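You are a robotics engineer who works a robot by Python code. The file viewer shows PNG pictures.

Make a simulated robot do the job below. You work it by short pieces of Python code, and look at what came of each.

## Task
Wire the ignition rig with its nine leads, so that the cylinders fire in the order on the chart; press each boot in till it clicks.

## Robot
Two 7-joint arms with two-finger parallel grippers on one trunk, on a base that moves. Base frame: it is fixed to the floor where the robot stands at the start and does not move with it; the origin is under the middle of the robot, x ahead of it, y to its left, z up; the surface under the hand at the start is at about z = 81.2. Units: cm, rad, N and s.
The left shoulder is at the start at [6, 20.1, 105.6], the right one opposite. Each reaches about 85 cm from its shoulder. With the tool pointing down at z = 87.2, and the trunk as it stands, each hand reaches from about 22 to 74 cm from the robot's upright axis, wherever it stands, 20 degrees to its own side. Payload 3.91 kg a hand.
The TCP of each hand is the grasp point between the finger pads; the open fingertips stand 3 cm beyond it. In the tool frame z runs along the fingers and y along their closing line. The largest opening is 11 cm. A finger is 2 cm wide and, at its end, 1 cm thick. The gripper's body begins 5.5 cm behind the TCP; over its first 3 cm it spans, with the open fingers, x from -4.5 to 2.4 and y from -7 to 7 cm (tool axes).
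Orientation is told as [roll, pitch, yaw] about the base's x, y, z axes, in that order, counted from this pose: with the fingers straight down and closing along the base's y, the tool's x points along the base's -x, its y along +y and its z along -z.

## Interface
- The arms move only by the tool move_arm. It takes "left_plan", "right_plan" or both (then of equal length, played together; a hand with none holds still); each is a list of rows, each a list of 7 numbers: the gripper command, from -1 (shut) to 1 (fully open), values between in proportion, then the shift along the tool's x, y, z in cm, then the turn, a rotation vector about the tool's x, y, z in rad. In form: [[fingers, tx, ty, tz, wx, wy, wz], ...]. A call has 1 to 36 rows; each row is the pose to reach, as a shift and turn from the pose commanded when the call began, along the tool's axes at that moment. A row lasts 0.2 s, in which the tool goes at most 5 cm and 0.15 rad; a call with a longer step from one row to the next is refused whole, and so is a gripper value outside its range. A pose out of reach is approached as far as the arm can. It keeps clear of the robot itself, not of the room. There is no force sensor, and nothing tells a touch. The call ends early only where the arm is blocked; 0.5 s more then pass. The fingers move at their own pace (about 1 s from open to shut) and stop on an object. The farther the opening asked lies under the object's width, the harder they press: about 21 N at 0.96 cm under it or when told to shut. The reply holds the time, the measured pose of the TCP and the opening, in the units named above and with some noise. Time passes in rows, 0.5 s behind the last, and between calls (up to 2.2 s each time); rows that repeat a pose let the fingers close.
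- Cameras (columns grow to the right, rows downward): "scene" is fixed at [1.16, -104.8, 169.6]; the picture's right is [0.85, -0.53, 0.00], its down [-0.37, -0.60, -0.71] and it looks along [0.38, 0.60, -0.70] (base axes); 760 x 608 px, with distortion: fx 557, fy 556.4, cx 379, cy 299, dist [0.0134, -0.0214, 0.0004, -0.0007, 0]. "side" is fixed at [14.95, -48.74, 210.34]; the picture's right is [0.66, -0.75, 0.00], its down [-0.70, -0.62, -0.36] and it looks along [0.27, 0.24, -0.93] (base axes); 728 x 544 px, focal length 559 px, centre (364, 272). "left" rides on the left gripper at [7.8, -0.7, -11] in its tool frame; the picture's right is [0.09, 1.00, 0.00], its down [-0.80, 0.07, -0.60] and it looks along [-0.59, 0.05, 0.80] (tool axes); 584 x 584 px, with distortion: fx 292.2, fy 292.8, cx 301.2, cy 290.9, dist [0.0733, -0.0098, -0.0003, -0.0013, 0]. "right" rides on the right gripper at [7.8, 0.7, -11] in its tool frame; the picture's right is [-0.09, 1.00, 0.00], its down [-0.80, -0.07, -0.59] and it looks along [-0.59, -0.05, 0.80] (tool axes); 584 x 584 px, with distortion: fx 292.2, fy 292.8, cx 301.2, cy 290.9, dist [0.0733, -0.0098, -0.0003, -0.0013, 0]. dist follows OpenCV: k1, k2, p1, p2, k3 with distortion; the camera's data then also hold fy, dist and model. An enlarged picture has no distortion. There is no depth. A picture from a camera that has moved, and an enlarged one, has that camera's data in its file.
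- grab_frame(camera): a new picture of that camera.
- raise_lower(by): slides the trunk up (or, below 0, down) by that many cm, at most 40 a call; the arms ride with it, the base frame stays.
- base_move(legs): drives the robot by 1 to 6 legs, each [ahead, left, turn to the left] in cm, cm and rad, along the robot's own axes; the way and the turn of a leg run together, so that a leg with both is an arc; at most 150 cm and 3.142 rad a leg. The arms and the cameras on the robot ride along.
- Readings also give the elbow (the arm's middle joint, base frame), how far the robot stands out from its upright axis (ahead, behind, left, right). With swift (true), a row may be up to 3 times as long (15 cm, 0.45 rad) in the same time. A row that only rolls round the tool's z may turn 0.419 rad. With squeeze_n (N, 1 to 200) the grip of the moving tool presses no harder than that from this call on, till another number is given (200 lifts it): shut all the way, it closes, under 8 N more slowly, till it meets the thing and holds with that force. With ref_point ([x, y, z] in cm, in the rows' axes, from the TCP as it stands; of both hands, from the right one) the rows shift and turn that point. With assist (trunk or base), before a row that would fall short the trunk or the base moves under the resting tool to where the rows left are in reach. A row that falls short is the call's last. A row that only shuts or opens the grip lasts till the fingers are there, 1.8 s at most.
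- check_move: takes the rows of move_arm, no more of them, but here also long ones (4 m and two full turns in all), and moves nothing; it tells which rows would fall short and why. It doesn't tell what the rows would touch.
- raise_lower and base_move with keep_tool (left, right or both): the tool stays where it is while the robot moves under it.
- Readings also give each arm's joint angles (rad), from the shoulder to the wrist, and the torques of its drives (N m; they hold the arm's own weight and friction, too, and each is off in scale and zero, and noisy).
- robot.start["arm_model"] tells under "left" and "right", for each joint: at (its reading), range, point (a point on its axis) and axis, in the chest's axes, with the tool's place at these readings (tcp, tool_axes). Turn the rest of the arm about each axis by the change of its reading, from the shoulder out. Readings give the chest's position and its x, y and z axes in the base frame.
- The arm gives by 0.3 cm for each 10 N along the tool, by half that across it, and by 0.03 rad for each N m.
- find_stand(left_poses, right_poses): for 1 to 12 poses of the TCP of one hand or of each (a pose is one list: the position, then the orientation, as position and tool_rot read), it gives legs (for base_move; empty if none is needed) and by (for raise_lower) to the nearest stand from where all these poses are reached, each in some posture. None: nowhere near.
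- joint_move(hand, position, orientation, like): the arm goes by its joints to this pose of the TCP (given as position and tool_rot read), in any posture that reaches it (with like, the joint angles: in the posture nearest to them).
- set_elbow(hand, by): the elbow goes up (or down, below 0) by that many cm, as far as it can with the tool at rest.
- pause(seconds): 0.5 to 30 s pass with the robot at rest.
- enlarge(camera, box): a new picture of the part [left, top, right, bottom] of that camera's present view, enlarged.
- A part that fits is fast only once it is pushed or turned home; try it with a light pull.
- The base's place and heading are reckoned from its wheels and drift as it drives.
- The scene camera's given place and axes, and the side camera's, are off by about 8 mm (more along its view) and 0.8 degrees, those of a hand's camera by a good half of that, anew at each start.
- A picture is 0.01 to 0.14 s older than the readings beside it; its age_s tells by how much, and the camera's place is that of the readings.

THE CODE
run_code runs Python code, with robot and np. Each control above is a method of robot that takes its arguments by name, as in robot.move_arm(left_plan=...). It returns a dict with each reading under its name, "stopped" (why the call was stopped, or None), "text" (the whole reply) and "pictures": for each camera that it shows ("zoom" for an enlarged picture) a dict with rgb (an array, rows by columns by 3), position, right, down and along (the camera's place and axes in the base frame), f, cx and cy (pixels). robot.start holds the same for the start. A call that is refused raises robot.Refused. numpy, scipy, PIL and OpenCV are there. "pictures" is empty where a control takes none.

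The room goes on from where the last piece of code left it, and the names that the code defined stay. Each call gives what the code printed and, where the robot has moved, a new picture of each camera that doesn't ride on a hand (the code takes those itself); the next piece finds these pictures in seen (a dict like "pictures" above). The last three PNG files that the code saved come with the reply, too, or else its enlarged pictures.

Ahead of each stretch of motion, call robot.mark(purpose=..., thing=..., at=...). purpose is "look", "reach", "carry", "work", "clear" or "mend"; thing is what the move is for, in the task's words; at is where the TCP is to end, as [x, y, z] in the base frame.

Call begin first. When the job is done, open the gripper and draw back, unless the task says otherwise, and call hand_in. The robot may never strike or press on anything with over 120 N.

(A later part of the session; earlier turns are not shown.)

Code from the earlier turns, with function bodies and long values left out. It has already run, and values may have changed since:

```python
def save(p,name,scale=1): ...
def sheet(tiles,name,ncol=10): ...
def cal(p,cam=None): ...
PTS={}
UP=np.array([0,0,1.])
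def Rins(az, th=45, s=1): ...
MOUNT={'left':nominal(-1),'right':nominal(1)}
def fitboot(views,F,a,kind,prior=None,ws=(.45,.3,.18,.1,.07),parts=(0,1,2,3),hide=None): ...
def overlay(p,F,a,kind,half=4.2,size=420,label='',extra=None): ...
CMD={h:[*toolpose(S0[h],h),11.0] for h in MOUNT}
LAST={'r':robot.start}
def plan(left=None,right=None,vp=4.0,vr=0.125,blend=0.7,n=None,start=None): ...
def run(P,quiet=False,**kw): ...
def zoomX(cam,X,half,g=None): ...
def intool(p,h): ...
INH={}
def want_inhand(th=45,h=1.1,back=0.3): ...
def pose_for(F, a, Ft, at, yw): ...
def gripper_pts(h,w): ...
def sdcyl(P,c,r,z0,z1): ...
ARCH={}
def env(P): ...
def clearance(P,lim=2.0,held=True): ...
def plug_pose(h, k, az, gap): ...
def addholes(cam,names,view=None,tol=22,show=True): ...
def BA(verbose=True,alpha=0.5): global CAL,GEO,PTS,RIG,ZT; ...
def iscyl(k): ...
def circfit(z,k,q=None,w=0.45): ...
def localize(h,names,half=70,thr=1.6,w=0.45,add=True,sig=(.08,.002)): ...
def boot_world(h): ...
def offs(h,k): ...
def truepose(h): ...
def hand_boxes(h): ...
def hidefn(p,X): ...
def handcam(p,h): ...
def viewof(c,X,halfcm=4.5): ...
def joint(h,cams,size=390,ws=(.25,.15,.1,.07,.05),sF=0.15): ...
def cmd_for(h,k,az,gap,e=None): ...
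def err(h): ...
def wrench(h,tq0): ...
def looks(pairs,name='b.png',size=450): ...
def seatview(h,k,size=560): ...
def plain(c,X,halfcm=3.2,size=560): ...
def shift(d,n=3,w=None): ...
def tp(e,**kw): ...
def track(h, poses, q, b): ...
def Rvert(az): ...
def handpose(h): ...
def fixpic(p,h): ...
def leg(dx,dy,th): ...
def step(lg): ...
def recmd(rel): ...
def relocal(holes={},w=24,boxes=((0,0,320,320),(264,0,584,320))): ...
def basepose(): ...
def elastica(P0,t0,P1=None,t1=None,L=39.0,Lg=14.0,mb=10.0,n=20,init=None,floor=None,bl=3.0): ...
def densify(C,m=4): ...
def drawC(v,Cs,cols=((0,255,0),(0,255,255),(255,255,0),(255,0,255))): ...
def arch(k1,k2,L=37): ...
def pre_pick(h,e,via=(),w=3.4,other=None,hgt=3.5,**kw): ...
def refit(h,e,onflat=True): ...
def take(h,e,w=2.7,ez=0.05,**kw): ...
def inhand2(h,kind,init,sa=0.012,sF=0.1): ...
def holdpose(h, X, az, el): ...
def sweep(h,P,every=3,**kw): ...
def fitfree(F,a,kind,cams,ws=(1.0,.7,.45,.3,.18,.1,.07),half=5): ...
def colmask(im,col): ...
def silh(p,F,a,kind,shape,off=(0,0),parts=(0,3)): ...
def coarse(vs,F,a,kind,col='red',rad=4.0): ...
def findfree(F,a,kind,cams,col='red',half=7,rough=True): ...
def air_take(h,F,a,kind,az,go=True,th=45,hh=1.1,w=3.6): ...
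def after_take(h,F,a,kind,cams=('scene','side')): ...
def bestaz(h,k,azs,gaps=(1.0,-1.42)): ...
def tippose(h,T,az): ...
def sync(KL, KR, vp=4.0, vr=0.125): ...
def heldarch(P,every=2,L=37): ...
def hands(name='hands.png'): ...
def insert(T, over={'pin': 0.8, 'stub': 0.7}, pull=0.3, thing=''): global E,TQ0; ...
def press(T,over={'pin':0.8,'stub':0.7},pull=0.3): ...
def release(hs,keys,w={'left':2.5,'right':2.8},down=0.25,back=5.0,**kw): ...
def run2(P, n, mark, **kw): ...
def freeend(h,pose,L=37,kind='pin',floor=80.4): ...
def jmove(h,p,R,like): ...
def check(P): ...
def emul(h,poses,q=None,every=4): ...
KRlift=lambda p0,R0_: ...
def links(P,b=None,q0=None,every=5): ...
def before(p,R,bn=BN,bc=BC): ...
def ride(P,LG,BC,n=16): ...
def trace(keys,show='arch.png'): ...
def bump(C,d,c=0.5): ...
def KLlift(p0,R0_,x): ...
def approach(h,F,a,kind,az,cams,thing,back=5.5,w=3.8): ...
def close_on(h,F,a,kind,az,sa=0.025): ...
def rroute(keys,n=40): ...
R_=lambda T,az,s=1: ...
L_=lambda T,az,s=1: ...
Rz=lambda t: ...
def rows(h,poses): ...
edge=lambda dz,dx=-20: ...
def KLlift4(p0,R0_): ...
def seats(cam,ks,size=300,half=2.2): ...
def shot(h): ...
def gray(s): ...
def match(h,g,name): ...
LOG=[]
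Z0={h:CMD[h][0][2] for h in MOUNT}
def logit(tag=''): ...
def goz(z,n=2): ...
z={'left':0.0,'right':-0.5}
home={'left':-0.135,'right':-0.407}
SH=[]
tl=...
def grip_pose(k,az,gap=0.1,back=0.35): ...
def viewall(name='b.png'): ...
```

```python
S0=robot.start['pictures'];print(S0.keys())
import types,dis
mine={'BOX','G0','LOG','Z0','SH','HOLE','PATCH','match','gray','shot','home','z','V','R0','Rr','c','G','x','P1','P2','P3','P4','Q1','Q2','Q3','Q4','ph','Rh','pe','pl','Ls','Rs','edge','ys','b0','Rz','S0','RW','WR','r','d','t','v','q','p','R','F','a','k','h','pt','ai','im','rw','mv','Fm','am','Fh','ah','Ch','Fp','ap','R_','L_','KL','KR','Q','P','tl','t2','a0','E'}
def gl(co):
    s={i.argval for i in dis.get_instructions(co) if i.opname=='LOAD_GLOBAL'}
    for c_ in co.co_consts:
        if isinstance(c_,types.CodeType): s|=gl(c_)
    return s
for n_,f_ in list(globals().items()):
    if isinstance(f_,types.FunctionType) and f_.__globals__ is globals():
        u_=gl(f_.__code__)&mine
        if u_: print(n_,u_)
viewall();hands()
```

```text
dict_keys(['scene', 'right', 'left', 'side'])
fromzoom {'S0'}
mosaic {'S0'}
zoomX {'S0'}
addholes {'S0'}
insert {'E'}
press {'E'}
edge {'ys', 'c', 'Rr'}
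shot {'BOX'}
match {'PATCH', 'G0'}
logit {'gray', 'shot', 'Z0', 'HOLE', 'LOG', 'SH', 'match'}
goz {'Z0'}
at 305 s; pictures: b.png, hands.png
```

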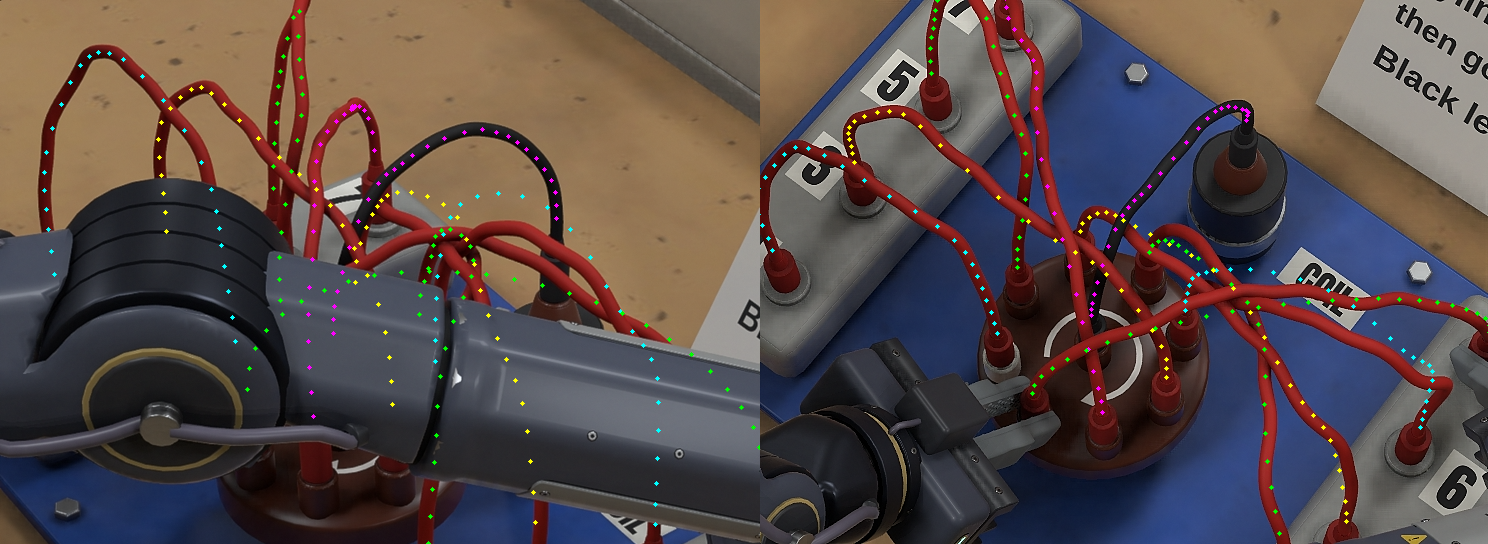

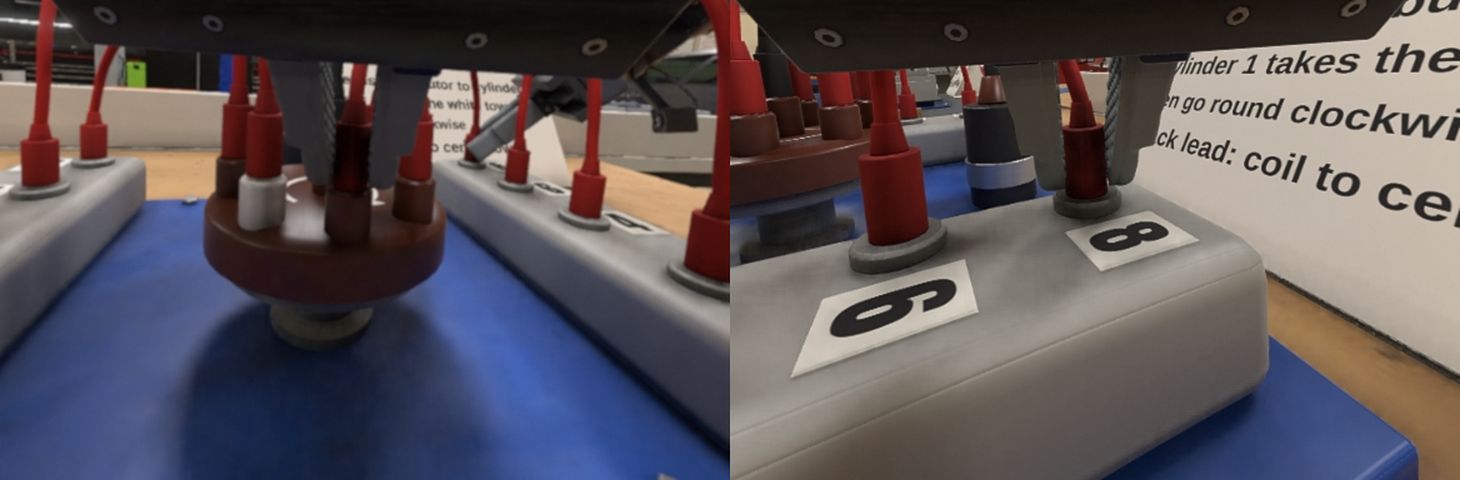

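```python
AZT=-24;pg,Rg=grip_pose('t1',AZT);eL=err('left')
WR2=(np.array([50,-51,102.]),Rins(62),3.5)
P=release(['left','right'],{'left':[(pg-Rg[:,2]*5.0,Rg,2.5,0.5)],'right':[WR2]},w={'left':2.3,'right':2.9},down=-0.1,blend=0.5,n=9)
print(check(P));clearance(P,held=False,lim=2.5);Q=links(P,every=4)
```

```text
11 rows: every row is in reach
True
left 11 rows; near: {('finger', 'cap'): (1.6, 0), ('finger', 'towers'): (0.0, 0), ('finger', 'boot t1'): (0.7, 1), ('finger', 'boot t7'): (1.1, 1), ('finger', 'boot t8'): (-0.2, 0), ('finger', 'cable 1'): (1.8, 1), ('finger', 'cable 8'): (1.2, 0)}
right 11 rows; near: {('finger', 'bank'): (0.4, 0), ('finger', 'boot c8'): (-0.3, 0), ('finger', 'cable 8'): (0.7, 0), ('body', 'cable 6'): (1.7, 1)}
hands apart 22.6 boot gap [26. 26. 27. 28. 30. 31. 32. 33. 34. 36. 37.]
   left 0 [-1.13  0.92 -0.22  2.11 -1.44  0.77  2.54] 0.0 elbow [ 22.  -5. 136.]
   right 0 [-0.03  1.44 -0.33  0.42 -2.4  -1.53  1.21] 0.0 elbow [ 29. -37. 113.]
   left 4 [-1.18  0.83 -0.17  2.14 -1.32  0.85  2.46] 0.0 elbow [ 21.  -2. 138.]
   right 4 [ 0.01  1.41 -0.34  0.34 -2.41 -1.62  1.24] 0.0 elbow [ 28. -39. 113.]
   left 8 [-1.18  0.68 -0.21  2.34 -1.53  0.75  2.51] 0.0 elbow [ 22.   2. 140.]
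   right 8 [ 0.07  1.14 -0.36  0.59 -2.41 -1.62  1.22] 0.0 elbow [ 23. -41. 121.]
   left 10 [-1.17  0.64 -0.23  2.39 -1.63  0.72  2.53] 0.0 elbow [ 23.   4. 140.]
   right 10 [ 0.1   1.09 -0.37  0.61 -2.41 -1.64  1.23] 0.0 elbow [ 22. -42. 122.]
arm axes apart (14.1, 3) links near {}
at 305 s; pictures: scene, side
```

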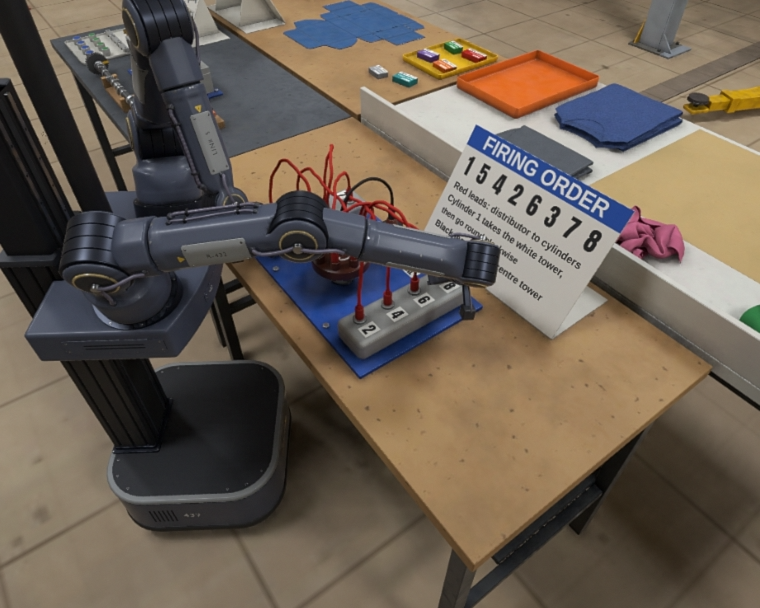

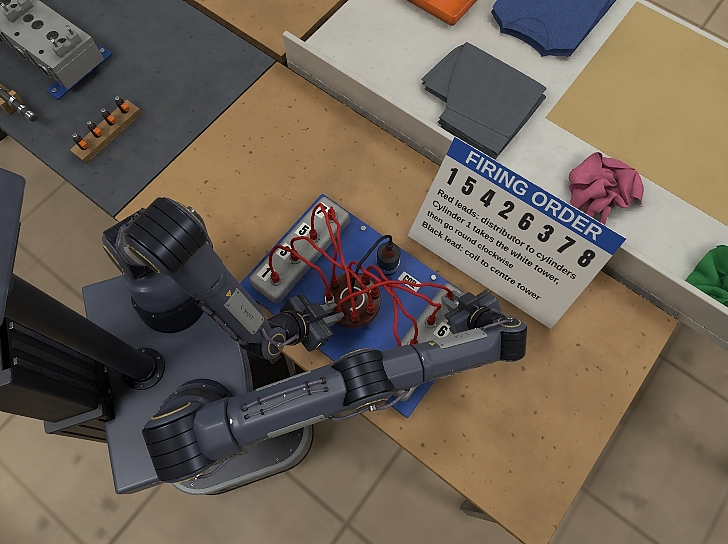

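```python
robot.mark(purpose='mend',thing='boot on the white tower',at=list(map(float,pg)))
run(P);INH.clear();hands()
def standing(h,k,kind,gap=0.08,half=3.0,loose=0.15):
    F=PTS[k]+UP*gap;v=viewof(h,F+UP*1.4,half)
    F2,a2=fitboot([v],F,-UP,kind,lambda F_,a_:np.r_[(a_+UP)/0.01,(F_-F)/loose],ws=(.25,.15,.1,.07),hide=hidefn)
    print(h,k,'seen at',F2-PTS[k],a2);return F2,overlay(v,F2,a2,kind,size=480,half=3)[::-1,::-1].copy()
F2,t_=standing('left','t1','pin')
sheet([t_]+seats('left',['t8','t1','t7','t5','tc','c1','c3'],size=480,half=1.5),'b.png',4)
```

```text
t 308.8 stopped None chest [5.07, 0.33, 108.24]
left [ 34.98  -14.854  97.65 ] d [-0.207 -0.109  0.204] dr [-1.7 -4.4 11. ] w 2.5 df [0.08 0.05 0.04] 
   q [-1.168, 0.614, -0.225, 2.391, -1.6, 0.742, 2.503] el [23.03, 4.88, 140.48] 
   tq [-1.46, -6.57, -0.13, -3.16, -0.29, 0.7, -0.04]
right [ 49.914 -50.95  102.299] d [-0.086  0.05   0.299] dr [ 0.3  3.4 -1.4] w 3.42 df [ 0.14 -0.16 -0.18] 
   q [0.099, 1.075, -0.349, 0.607, -2.429, -1.641, 1.246] el [21.68, -41.55, 122.23] 
   tq [-5.05, -20.02, 1.12, -6.01, 1.19, -0.35, 0.02]
left t1 seen at [-0.136  0.008  0.081] [ 0.001 -0.001 -1.   ]
c1 not in view
at 309 s; pictures: scene, side, hands.png, b.png
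```

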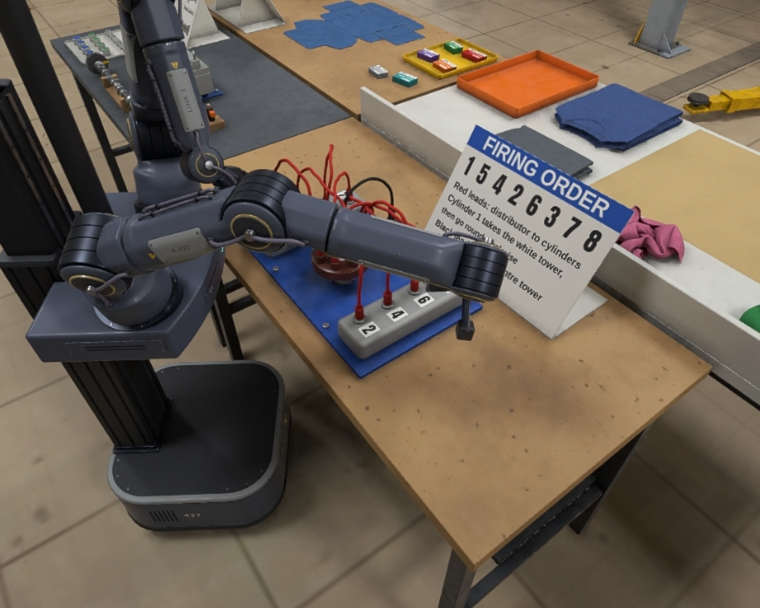

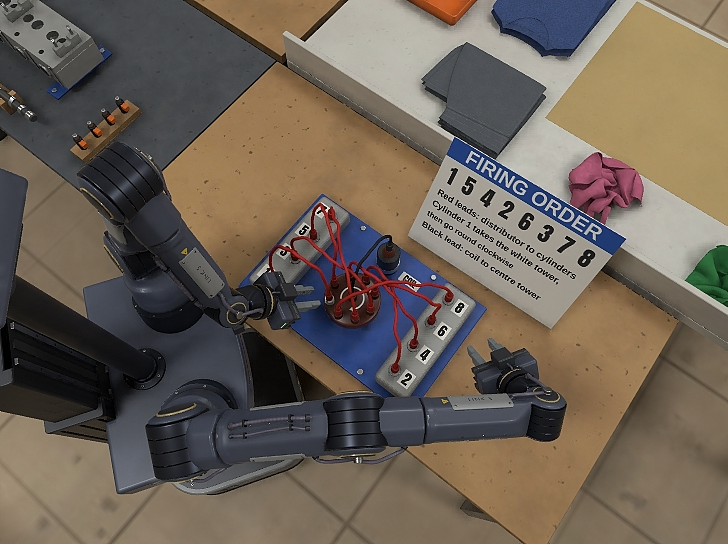

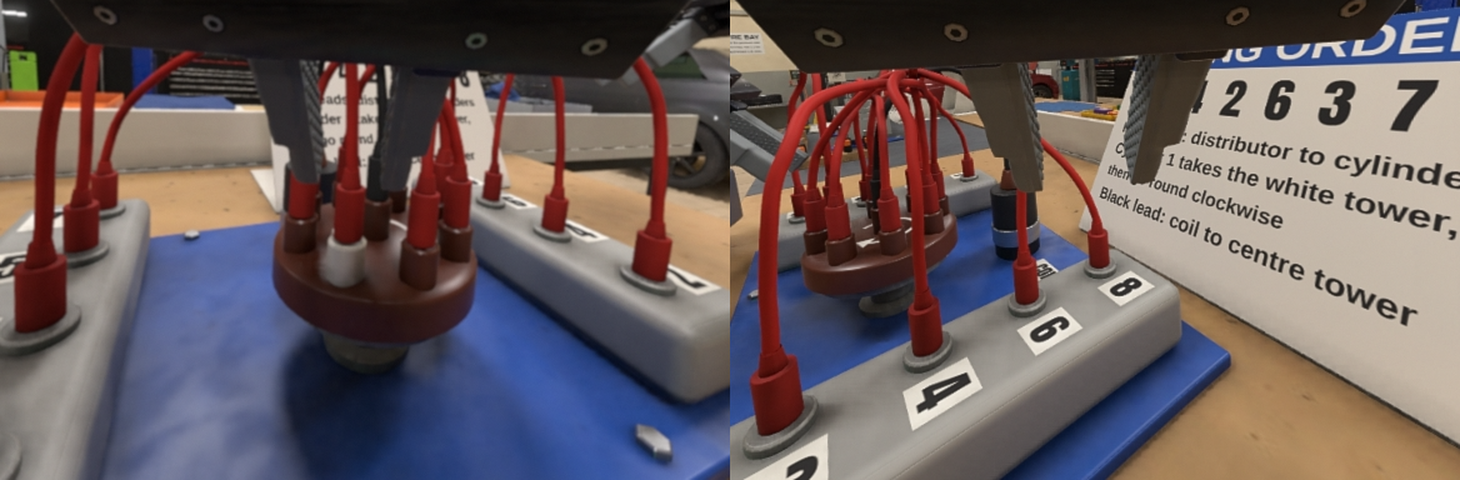

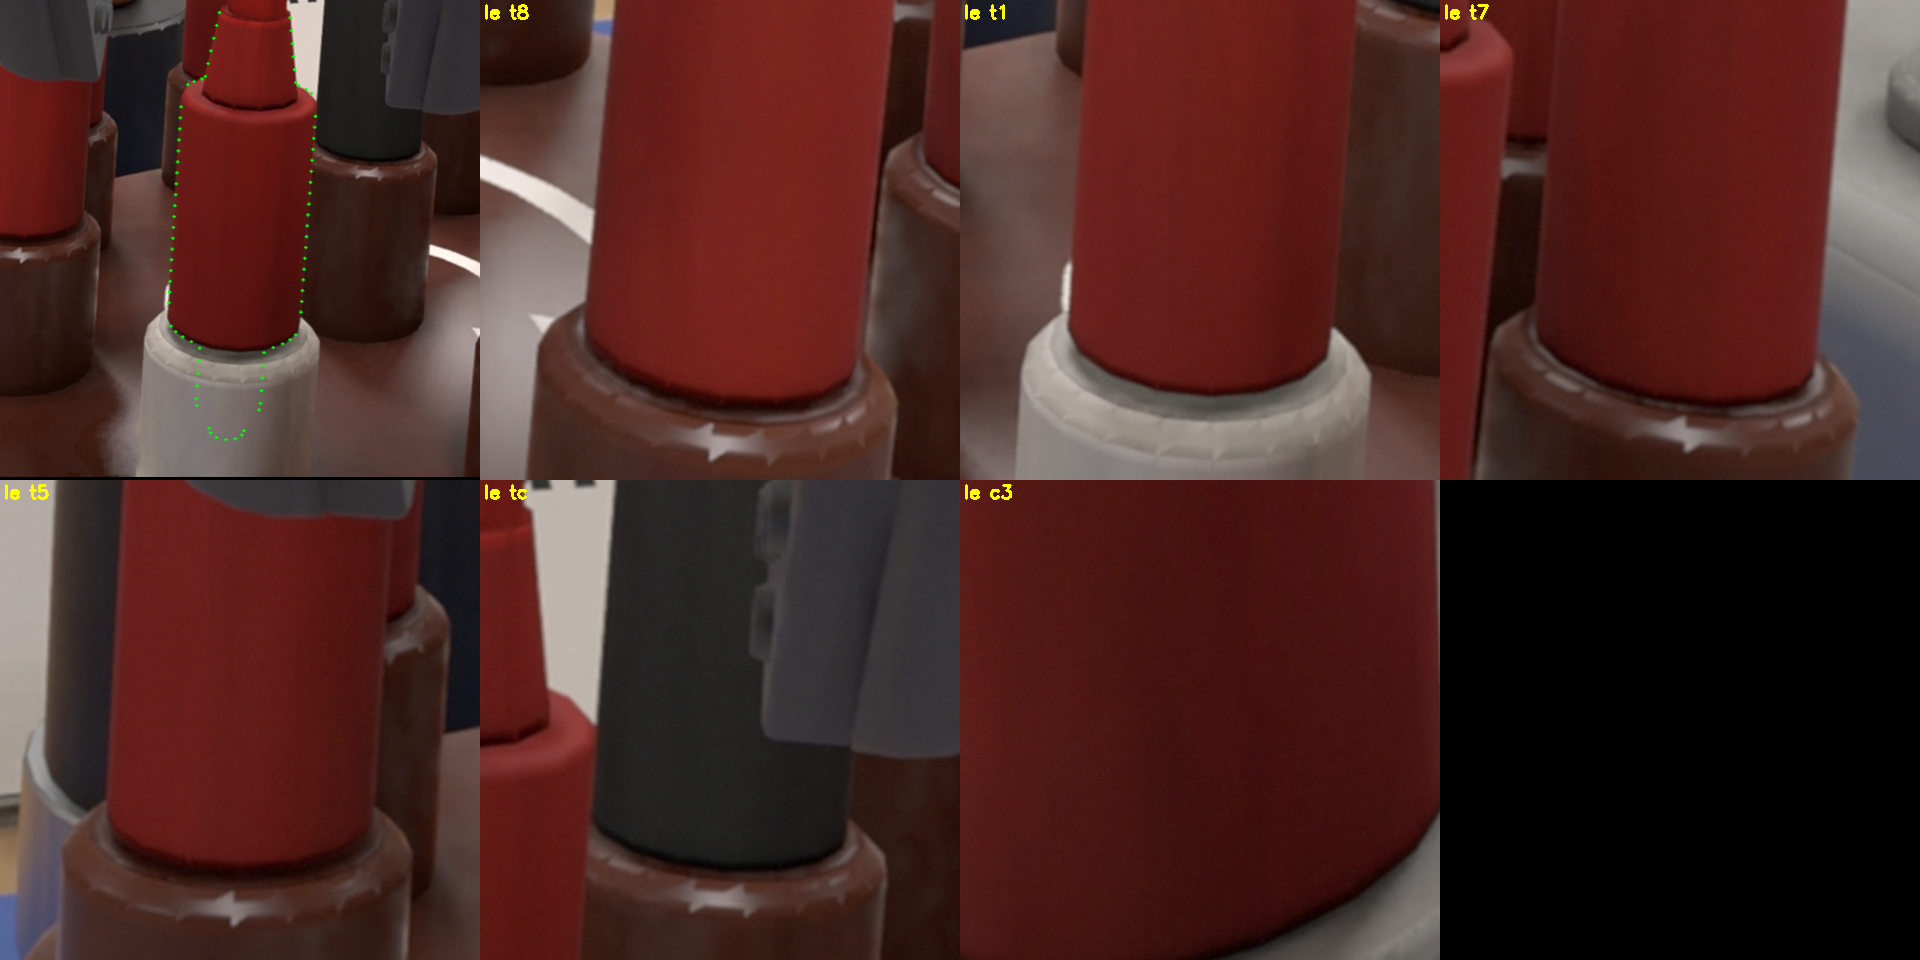

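```python
def repress(h,k,kind,az,F2,w=2.4,push=0.95):
    pg,Rg=pose_for(F2,-UP,*want_inhand(h=1.0,back=0.35),Rins(az)[:,1]);ep,eR=err(h);pc,Rc=pg-ep,eR.T@Rg
    P=plan(**{h:[(pc,Rc,w)]},vp=1.6);P[h]+=[[pc,Rc,0.0]];clearance(P,held=False,lim=1.0);run(P)
    p,R=handpose(h);INH[h]=(R.T@(F2-p),R.T@-UP,kind);tq=np.array(LAST['r'][h+'_joint torques']);t0=seats(h,[k],size=480,half=1.5)
    if abs(LAST['r'][h+'_width']-(1.45 if kind=='pin' else 1.65))>0.15: print('ODD WIDTH');return t0,tq
    run(shift({h:-UP*push},n=4),quiet=True);print('pressed',wrench(h,tq),'moved',handpose(h)[0]-p)
    return t0+seats(h,[k],size=480,half=1.5),tq
tl,tq=repress('left','t1','pin',AZT,PTS['t1']+[-0.07,0.0,0.08]);sheet(tl,'b.png',2)
```

```text
left 5 rows; near: {('finger', 'boot t1'): (-0.3, 4), ('finger', 'boot t8'): (0.6, 3), ('finger', 'towers'): (0.2, 4), ('finger', 'boot t5'): (0.7, 3), ('finger', 'cable 1'): (0.7, 4)}
t 310.5 stopped None chest [5.09, 0.31, 108.24]
left [ 38.451 -16.155  93.922] d [-0.102 -0.08   0.235] dr [-2.9 -2.   8.2] w 1.47 df [0.06 0.1  0.06] 
   q [-1.033, 0.759, -0.262, 2.344, -1.89, 0.688, 2.693] el [25.23, 0.2, 138.23] 
   tq [-2.27, -8.1, 0.29, -2.32, -0.08, 0.61, -0.02]
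pressed [-1.345  1.42  21.097] moved [-0.014  0.071 -0.111]
at 311 s; pictures: scene, side, b.png
```

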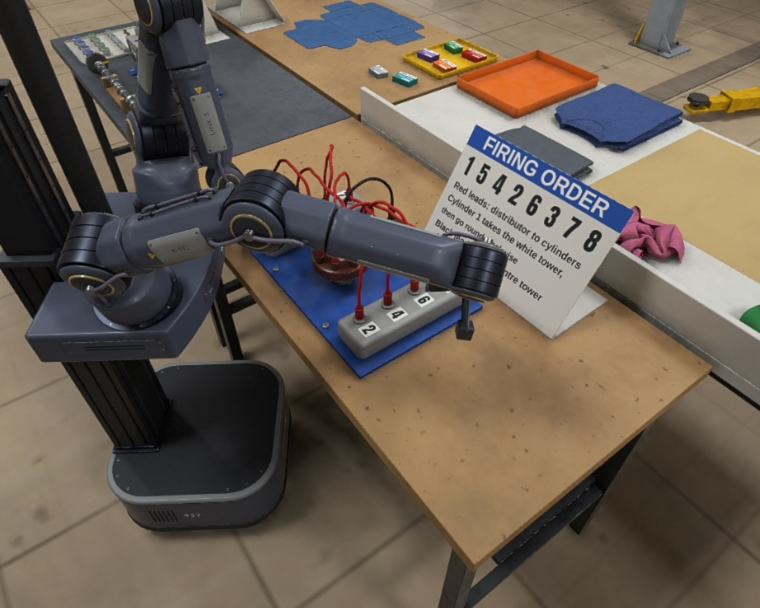

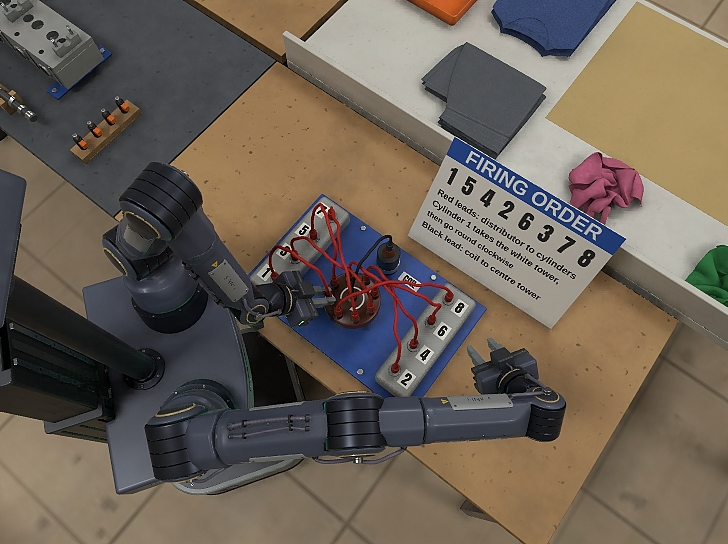

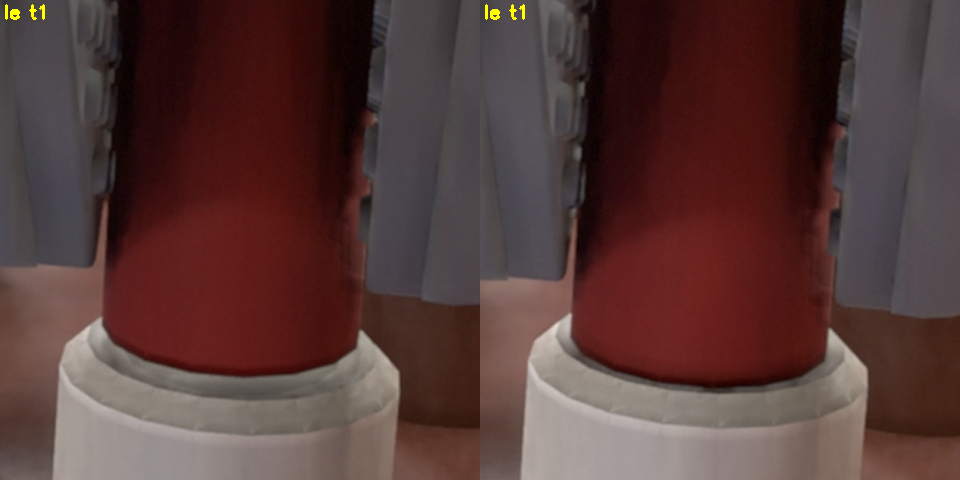

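```python
trace(['1','5'],show='a.png')
pc5,Rc5=grip_pose('c5',-103);pre5=(pc5-Rc5[:,2]*5,Rc5,2.8,0.5)
def rel1(keys,other=None,up=0.72,w=2.3,**kw):
    h='left';p0,R0_,_=CMD[h];st={h:[p0+UP*up,R0_,w],'right':CMD['right']}
    K={h:[(st[h][0]-R0_[:,2]*5,R0_,w,0.6)]+keys}
    if other: K['right']=other
    P=plan(**K,start=st,**kw);P[h]=[[p0+UP*up*0.6,R0_,0.0],[st[h][0],R0_,0.0],[st[h][0],R0_,w]]+P[h]
    if other: P['right']=[list(CMD['right'])]*3+P['right']
    return P
opts={'a':[(np.array([34.5,-16,107.]),Rins(-28,35),2.8),(np.array([43,-13,116.]),Rins(-50,25),2.8),(np.array([56,-2,114.]),Rins(-90,25),2.8),(np.array([56,7,104.]),Rins(-105,38),2.8),pre5],
      'b':[(np.array([34.5,-17,107.]),Rins(-30,30),2.8),(np.array([44,-16,115.]),Rins(-65,15),2.8),(np.array([60,-4,112.]),Rins(-110,25),2.8),(np.array([57,7,102.]),Rins(-112,42),2.8),pre5]}
for k,keys in opts.items():
    P=rel1(keys,blend=1.2);print(k,check(P));clearance(P,held=False,lim=2.5);Q=links(P,every=3)
```

```text
1 moved [1.  0.5 1.2] top [ 38.6 -10.  107.5]
5 moved [0.5 0.3 0.5] top [ 49.2  -8.9 107.2]
28 rows: every row is in reach
a True
left 28 rows; near: {('finger', 'cap'): (1.7, 0), ('finger', 'towers'): (-0.3, 0), ('finger', 'boot t5'): (0.7, 2), ('finger', 'boot t1'): (-0.3, 0), ('finger', 'boot t8'): (0.6, 2), ('finger', 'cable 1'): (0.6, 8), ('finger', 'cable 8'): (1.5, 2), ('body', 'cable 1'): (1.7, 0), ('finger', 'cable 5'): (2.4, 3)}
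   left 0 [-0.98  0.78 -0.21  2.34 -1.92  0.72  2.7 ] 0.0 elbow [ 26.  -1. 138.]
   left 3 [-0.97  0.73 -0.16  2.36 -1.86  0.75  2.64] 0.0 elbow [ 26.   1. 138.]
   left 6 [-1.12  0.49 -0.13  2.39 -1.59  0.84  2.37] 0.0 elbow [ 24.   9. 141.]
   left 9 [-1.07  0.12 -0.18  2.42 -1.72  0.76  2.02] 0.0 elbow [ 25.  21. 141.]
   left 12 [-0.86 -0.19 -0.5   2.37 -2.12  0.11  1.71] 0.0 elbow [ 24.  31. 138.]
   left 15 [-1.33 -0.21 -1.46  2.09 -2.34 -0.63  1.39] 0.0 elbow [ 27.  31. 137.]
   left 18 [-1.88 -0.32 -2.23  1.82 -2.61 -1.06  1.26] 0.0 elbow [ 33.  31. 135.]
   left 21 [-1.93 -0.42 -2.37  1.8  -2.84 -1.09  1.18] 0.0 elbow [ 35.  32. 133.]
   left 24 [-2.01 -0.46 -2.45  1.93 -2.86 -0.89  1.15] 0.4 elbow [ 37.  32. 132.]
   left 27 [-2.09 -0.5  -2.52  2.02 -2.86 -0.73  1.13] 0.6 elbow [ 38.  31. 131.]
arm axes apart (24.1, 6) links near {}
31 rows: every row is in reach
b True
left 31 rows; near: {('finger', 'cap'): (1.7, 0), ('finger', 'towers'): (-0.3, 0), ('finger', 'boot t5'): (0.7, 2), ('finger', 'boot t1'): (-0.3, 0), ('finger', 'boot t8'): (0.6, 2), ('finger', 'cable 1'): (0.7, 1), ('finger', 'cable 8'): (1.5, 2), ('body', 'cable 1'): (1.7, 0), ('finger', 'cable 5'): (2.4, 3), ('camera', 'cable 1'): (2.1, 12)}
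   left 0 [-0.98  0.78 -0.21  2.34 -1.92  0.72  2.7 ] 0.0 elbow [ 26.  -1. 138.]
   left 3 [-0.97  0.73 -0.16  2.36 -1.86  0.75  2.64] 0.0 elbow [ 26.   1. 138.]
   left 6 [-1.13  0.52 -0.13  2.4  -1.65  0.86  2.45] 0.0 elbow [ 24.   7. 141.]
   left 9 [-1.1   0.27 -0.18  2.45 -1.95  0.83  2.35] 0.0 elbow [ 25.  16. 142.]
   left 12 [-0.66  0.04 -0.18  2.45 -2.86  0.46  2.69] 3.6 elbow [ 26.  23. 140.]
   left 15 [-1.8  -0.56 -1.52  2.21 -2.86 -0.1   1.91] 1.1 elbow [ 36.  36. 129.]
   left 18 [-2.04 -0.47 -2.1   1.77 -2.62 -0.91  1.39] 0.0 elbow [ 37.  31. 132.]
   left 21 [-2.11 -0.55 -2.3   1.56 -2.84 -1.24  1.33] 0.0 elbow [ 40.  31. 130.]
   left 24 [-2.09 -0.47 -2.5   1.7  -2.86 -1.17  1.15] 1.9 elbow [ 38.  31. 132.]
   left 27 [-2.08 -0.47 -2.52  1.89 -2.86 -0.92  1.13] 1.3 elbow [ 38.  31. 132.]
   left 30 [-2.09 -0.5  -2.52  2.02 -2.86 -0.73  1.13] 0.6 elbow [ 38.  31. 131.]
arm axes apart (23.7, 6) links near {}
at 311 s; pictures: scene, side, a.png
```

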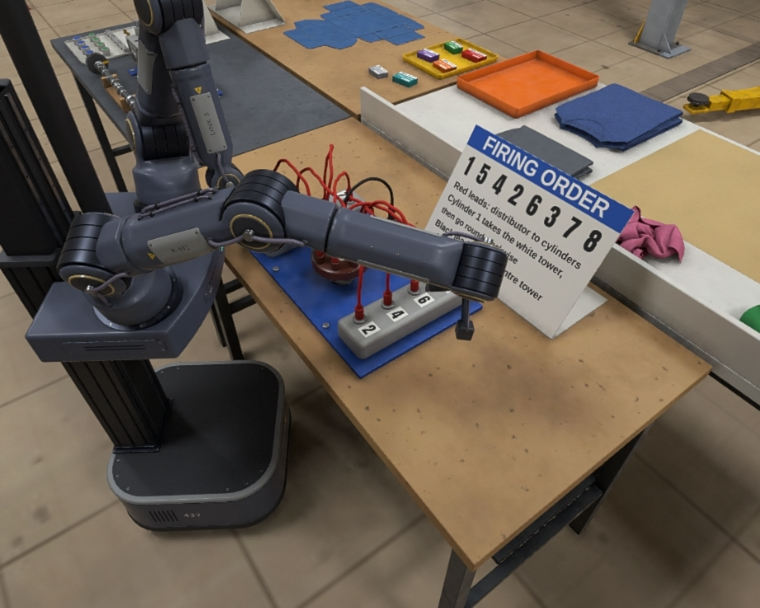

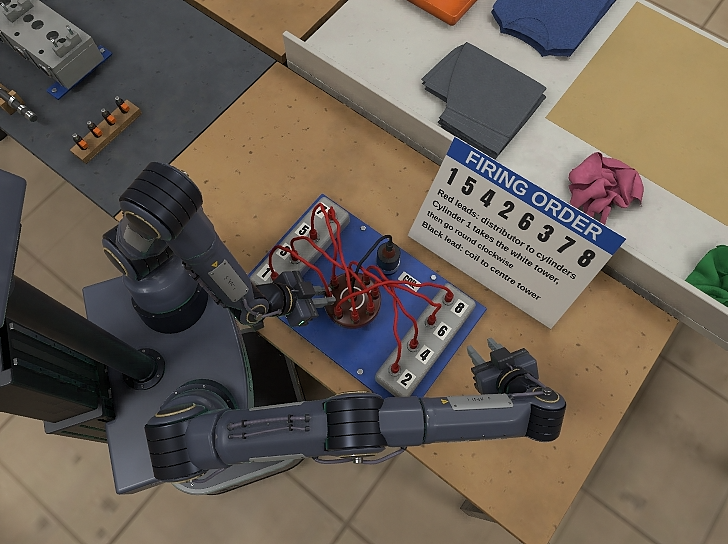

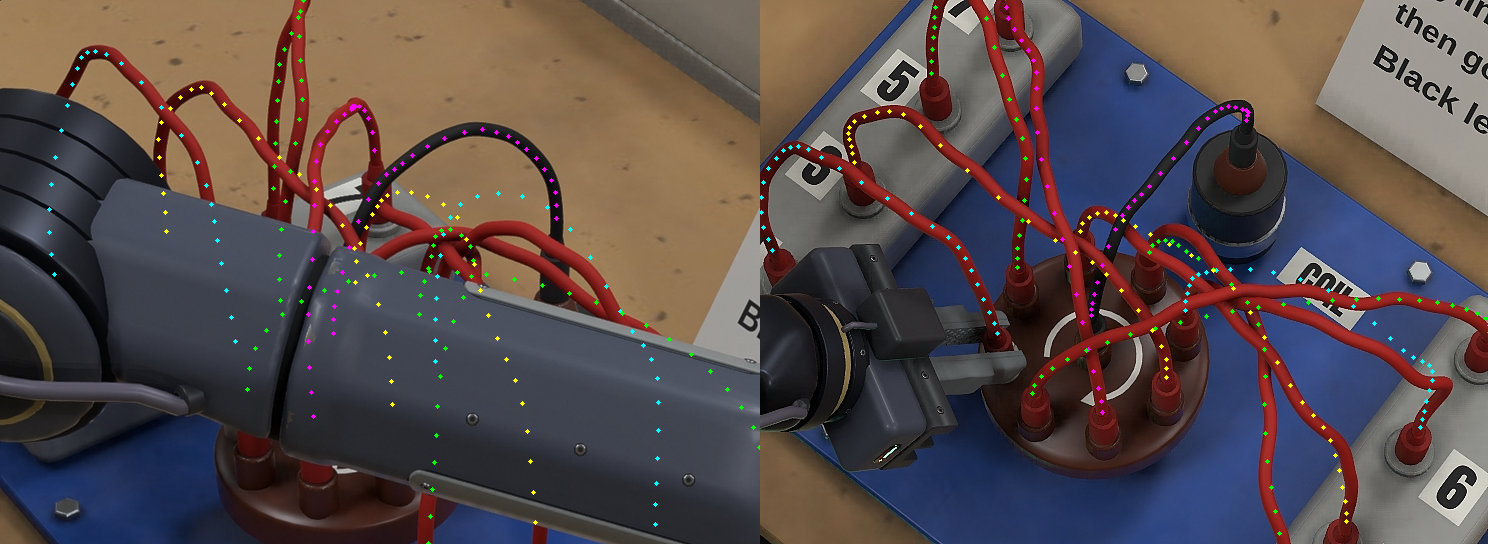

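```python
opts={'c':[(np.array([35,-18.5,107.]),Rins(-20,25),2.8),(np.array([45,-21,114]),Rins(-22,3),2.8),(np.array([61,-11,112.]),Rins(-55,3),2.8),(np.array([63,3,103.]),Rins(-97,28),2.8),(np.array([55,5,97.5]),Rins(-105,43),2.8),pre5],
      'd':[(np.array([35,-18.5,107.]),Rins(-20,25),2.8),(np.array([45,-20,114]),Rins(-25,3),2.8),(np.array([58,-8,113.]),Rins(-60,0),2.8),(np.array([59,4,104.]),Rins(-97,25),2.8),pre5]}
for k,keys in opts.items():
    P=rel1(keys,blend=1.2);print(k,check(P));clearance(P,held=False,lim=2.5);Q=links(P,every=3)
```

```text
30 rows: every row is in reach
c True
left 30 rows; near: {('finger', 'cap'): (1.7, 0), ('finger', 'towers'): (-0.3, 0), ('finger', 'boot t5'): (0.7, 2), ('finger', 'boot t1'): (-0.3, 0), ('finger', 'boot t8'): (0.6, 2), ('finger', 'cable 1'): (0.7, 1), ('finger', 'cable 8'): (1.5, 3), ('body', 'cable 1'): (1.7, 0), ('finger', 'cable 5'): (2.4, 3), ('camera', 'cable 1'): (0.1, 12), ('camera', 'cable 3'): (0.2, 14), ('camera', 'cable 5'): (-0.1, 15)}
   left 0 [-0.98  0.78 -0.21  2.34 -1.92  0.72  2.7 ] 0.0 elbow [ 26.  -1. 138.]
   left 3 [-0.97  0.73 -0.16  2.35 -1.86  0.75  2.64] 0.0 elbow [ 26.   1. 138.]
   left 6 [-1.15  0.59 -0.13  2.35 -1.59  0.93  2.49] 0.0 elbow [ 23.   5. 140.]
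   left 9 [-1.22  0.57 -0.22  2.26 -1.76  1.16  2.49] 0.0 elbow [ 22.   6. 141.]
   left 12 [-0.96  0.49 -0.37  2.31 -2.43  1.11  2.69] 0.0 elbow [ 27.   9. 141.]
   left 15 [ 0.56  0.38  0.63  2.34 -2.86  0.87  2.72] 25.7 elbow [ 37.  24. 135.]
   left 18 [ 1.36  0.86  1.4   2.01 -2.48 -0.12  1.15] 0.0 elbow [ 40.  39. 120.]
   left 21 [ 1.18  0.59  0.87  1.75 -2.54 -0.82  1.16] 0.0 elbow [ 39.  34. 129.]
   left 24 [ 0.84  0.48  0.32  1.72 -2.59 -1.08  1.01] 0.0 elbow [ 39.  28. 132.]
   left 27 [ 0.59  0.42  0.03  1.95 -2.55 -0.92  0.85] 0.0 elbow [ 39.  24. 134.]
   left 29 [ 0.57  0.43  0.02  2.02 -2.51 -0.84  0.81] 0.0 elbow [ 39.  24. 134.]
arm axes apart (20.3, 8) links near {('left', 'cable 1'): (2.6, 13)}
31 rows: every row is in reach
d True
left 31 rows; near: {('finger', 'cap'): (1.7, 0), ('finger', 'towers'): (-0.3, 0), ('finger', 'boot t5'): (0.7, 2), ('finger', 'boot t1'): (-0.3, 0), ('finger', 'boot t8'): (0.6, 2), ('finger', 'cable 1'): (0.7, 1), ('finger', 'cable 8'): (1.5, 3), ('body', 'cable 1'): (1.7, 0), ('finger', 'cable 5'): (2.4, 3), ('camera', 'cable 1'): (0.2, 13), ('camera', 'cable 3'): (1.2, 14)}
   left 0 [-0.98  0.78 -0.21  2.34 -1.92  0.72  2.7 ] 0.0 elbow [ 26.  -1. 138.]
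   left 3 [-0.97  0.73 -0.16  2.35 -1.86  0.75  2.64] 0.0 elbow [ 26.   1. 138.]
   left 6 [-1.15  0.59 -0.13  2.35 -1.6   0.93  2.49] 0.0 elbow [ 23.   5. 140.]
   left 9 [-1.21  0.56 -0.22  2.28 -1.77  1.14  2.5 ] 0.0 elbow [ 22.   7. 141.]
   left 12 [-0.95  0.44 -0.35  2.38 -2.48  1.13  2.7 ] 0.0 elbow [ 27.  10. 141.]
   left 15 [ 0.37  0.24  0.35  2.5  -2.86  1.01  2.91] 34.2 elbow [ 33.  23. 138.]
   left 18 [ 1.52  0.92  1.53  2.11 -2.7  -0.16  1.33] 0.0 elbow [ 37.  42. 118.]
   left 21 [ 1.38  0.57  1.04  1.86 -2.54 -0.84  1.13] 0.0 elbow [ 36.  36. 129.]
   left 24 [ 1.06  0.47  0.57  1.8  -2.57 -1.05  1.01] 0.0 elbow [ 38.  31. 132.]
   left 27 [ 0.82  0.43  0.28  1.93 -2.56 -0.93  0.9 ] 0.0 elbow [ 38.  27. 133.]
   left 30 [ 0.62  0.43  0.08  2.02 -2.54 -0.82  0.83] 0.0 elbow [ 39.  25. 134.]
arm axes apart (20.6, 8) links near {}
at 311 s; pictures: scene, side
```

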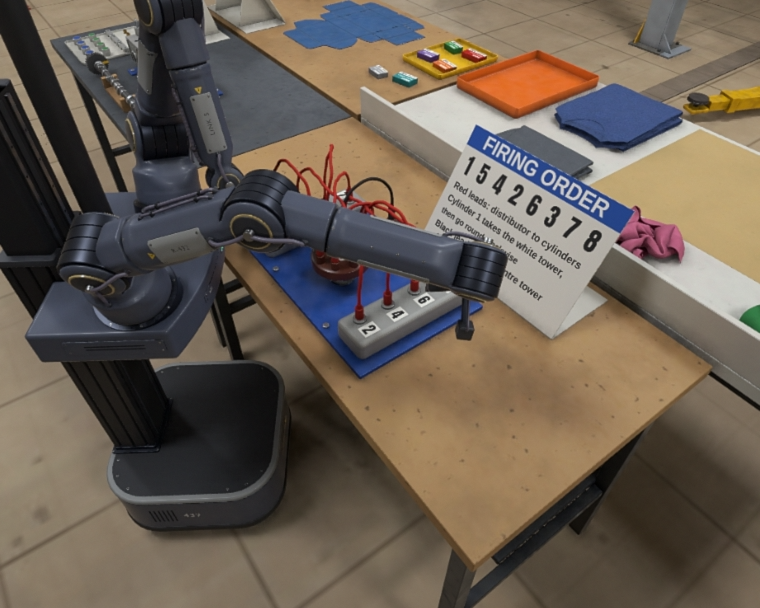

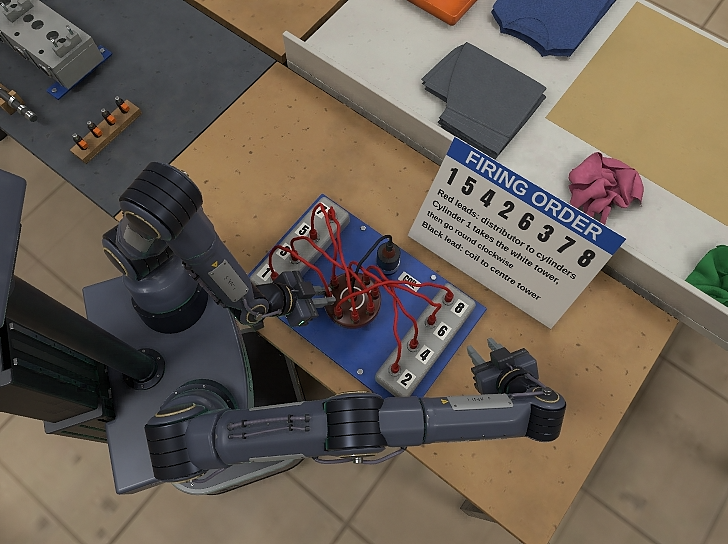

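```python
print(Rins(0,87)[:,2])
opts={'c':[(np.array([35,-19,106.]),Rins(-20,62),2.8),(np.array([44,-21,113]),Rins(-24,85),2.8),(np.array([59,-10,112.]),Rins(-58,87),2.8),(np.array([61,3,104.]),Rins(-97,64),2.8),(np.array([54.5,4.5,97.5]),Rins(-104,48),2.8),pre5],
      'd':[(np.array([35,-19,106.]),Rins(-20,62),2.8),(np.array([44,-19,113]),Rins(-28,85),2.8),(np.array([56,-7,113.]),Rins(-62,88),2.8),(np.array([57,4,104.]),Rins(-97,66),2.8),pre5]}
for k,keys in opts.items():
    P=rel1(keys,blend=1.2);print(k,check(P));clearance(P,held=False,lim=2.5);Q=links(P,every=3)
```

```text
[ 0.052  0.    -0.999]
29 rows: every row is in reach
c True
left 29 rows; near: {('finger', 'cap'): (1.7, 0), ('finger', 'towers'): (-0.3, 0), ('finger', 'boot t5'): (0.7, 2), ('finger', 'boot t1'): (-0.3, 0), ('finger', 'boot t8'): (0.6, 2), ('finger', 'cable 1'): (0.7, 1), ('finger', 'cable 8'): (1.5, 3), ('body', 'cable 1'): (1.7, 0), ('finger', 'cable 5'): (2.4, 3)}
   left 0 [-0.98  0.78 -0.21  2.34 -1.92  0.72  2.7 ] 0.0 elbow [ 26.  -1. 138.]
   left 3 [-0.97  0.73 -0.16  2.35 -1.85  0.74  2.63] 0.0 elbow [ 26.   1. 138.]
   left 6 [-1.01  0.48 -0.1   2.22 -1.19  0.76  1.97] 0.0 elbow [ 26.   9. 141.]
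   left 9 [-0.73  0.43  0.03  1.78 -0.58  1.06  1.15] 0.0 elbow [ 30.  11. 140.]
   left 12 [-0.46  0.48  0.07  1.47 -0.39  1.31  0.56] 0.0 elbow [ 34.  11. 139.]
   left 15 [-0.19  0.47  0.1   1.39 -0.37  1.33 -0.06] 0.0 elbow [ 36.  14. 138.]
   left 18 [ 0.08  0.38  0.15  1.52 -0.27  1.14 -0.62] 0.0 elbow [ 36.  19. 137.]
   left 21 [ 0.41  0.33  0.23  1.64 -0.02  1.01 -1.28] 0.0 elbow [ 36.  23. 137.]
   left 24 [ 0.73  0.37  0.32  1.84  0.28  0.92 -1.89] 0.0 elbow [ 37.  26. 135.]
   left 27 [ 0.85  0.44  0.37  2.    0.42  0.79 -2.15] 0.0 elbow [ 38.  28. 133.]
   left 28 [ 0.86  0.45  0.37  2.02  0.44  0.76 -2.17] 0.0 elbow [ 39.  28. 133.]
arm axes apart (23.7, 6) links near {}
30 rows: every row is in reach
d True
left 30 rows; near: {('finger', 'cap'): (1.7, 0), ('finger', 'towers'): (-0.3, 0), ('finger', 'boot t5'): (0.7, 2), ('finger', 'boot t1'): (-0.3, 0), ('finger', 'boot t8'): (0.6, 2), ('finger', 'cable 1'): (0.7, 1), ('finger', 'cable 8'): (1.5, 3), ('body', 'cable 1'): (1.7, 0), ('finger', 'cable 5'): (2.4, 3), ('finger', 'cable 3'): (2.4, 9)}
   left 0 [-0.98  0.78 -0.21  2.34 -1.92  0.72  2.7 ] 0.0 elbow [ 26.  -1. 138.]
   left 3 [-0.97  0.73 -0.16  2.35 -1.85  0.74  2.63] 0.0 elbow [ 26.   1. 138.]
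   left 6 [-1.01  0.48 -0.1   2.23 -1.21  0.76  1.98] 0.0 elbow [ 26.   9. 141.]
   left 9 [-0.73  0.39  0.03  1.84 -0.6   1.04  1.15] 0.0 elbow [ 29.  12. 140.]
   left 12 [-0.47  0.41  0.07  1.55 -0.38  1.3   0.54] 0.0 elbow [ 33.  13. 139.]
   left 15 [-0.23  0.37  0.08  1.51 -0.36  1.34 -0.06] 0.0 elbow [ 34.  16. 139.]
   left 18 [ 0.02  0.27  0.09  1.63 -0.26  1.16 -0.63] 0.0 elbow [ 33.  20. 139.]
   left 21 [ 0.3   0.23  0.1   1.77 -0.01  0.99 -1.3 ] 0.0 elbow [ 33.  23. 138.]
   left 24 [ 0.5   0.27  0.13  1.89  0.24  0.89 -1.76] 0.0 elbow [ 34.  24. 137.]
   left 27 [ 0.67  0.38  0.19  1.99  0.46  0.81 -2.12] 0.0 elbow [ 37.  25. 135.]
   left 29 [ 0.73  0.44  0.21  2.02  0.53  0.79 -2.25] 0.0 elbow [ 39.  26. 134.]
arm axes apart (23.7, 6) links near {}
at 311 s; pictures: scene, side
```

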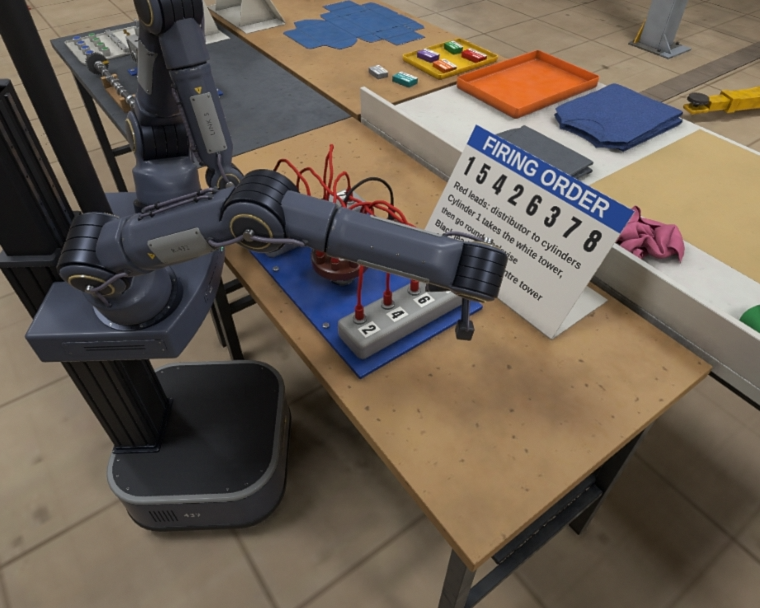

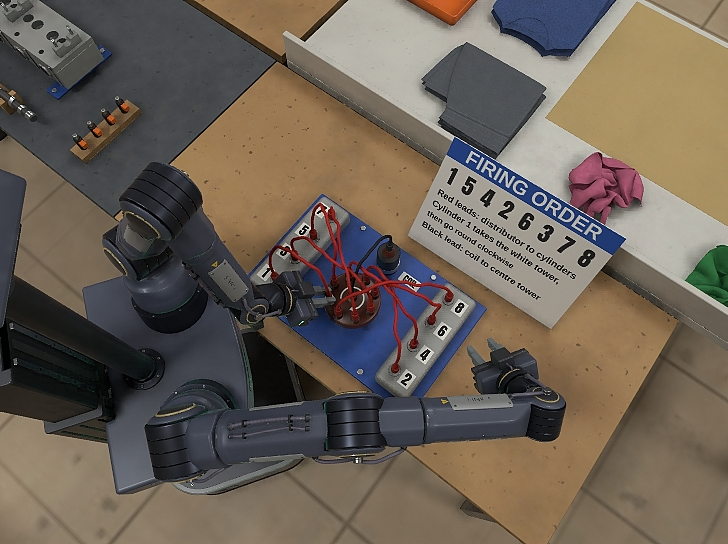

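```python
tl=seats('right',['t8','t7','t3','t6','t2','t4','c2','c4','c6','c8','coil','c1','c3','c5','c7'],size=380,half=1.6)
sheet(tl,'b.png',5)
```

```text
at 311 s; pictures: b.png
```

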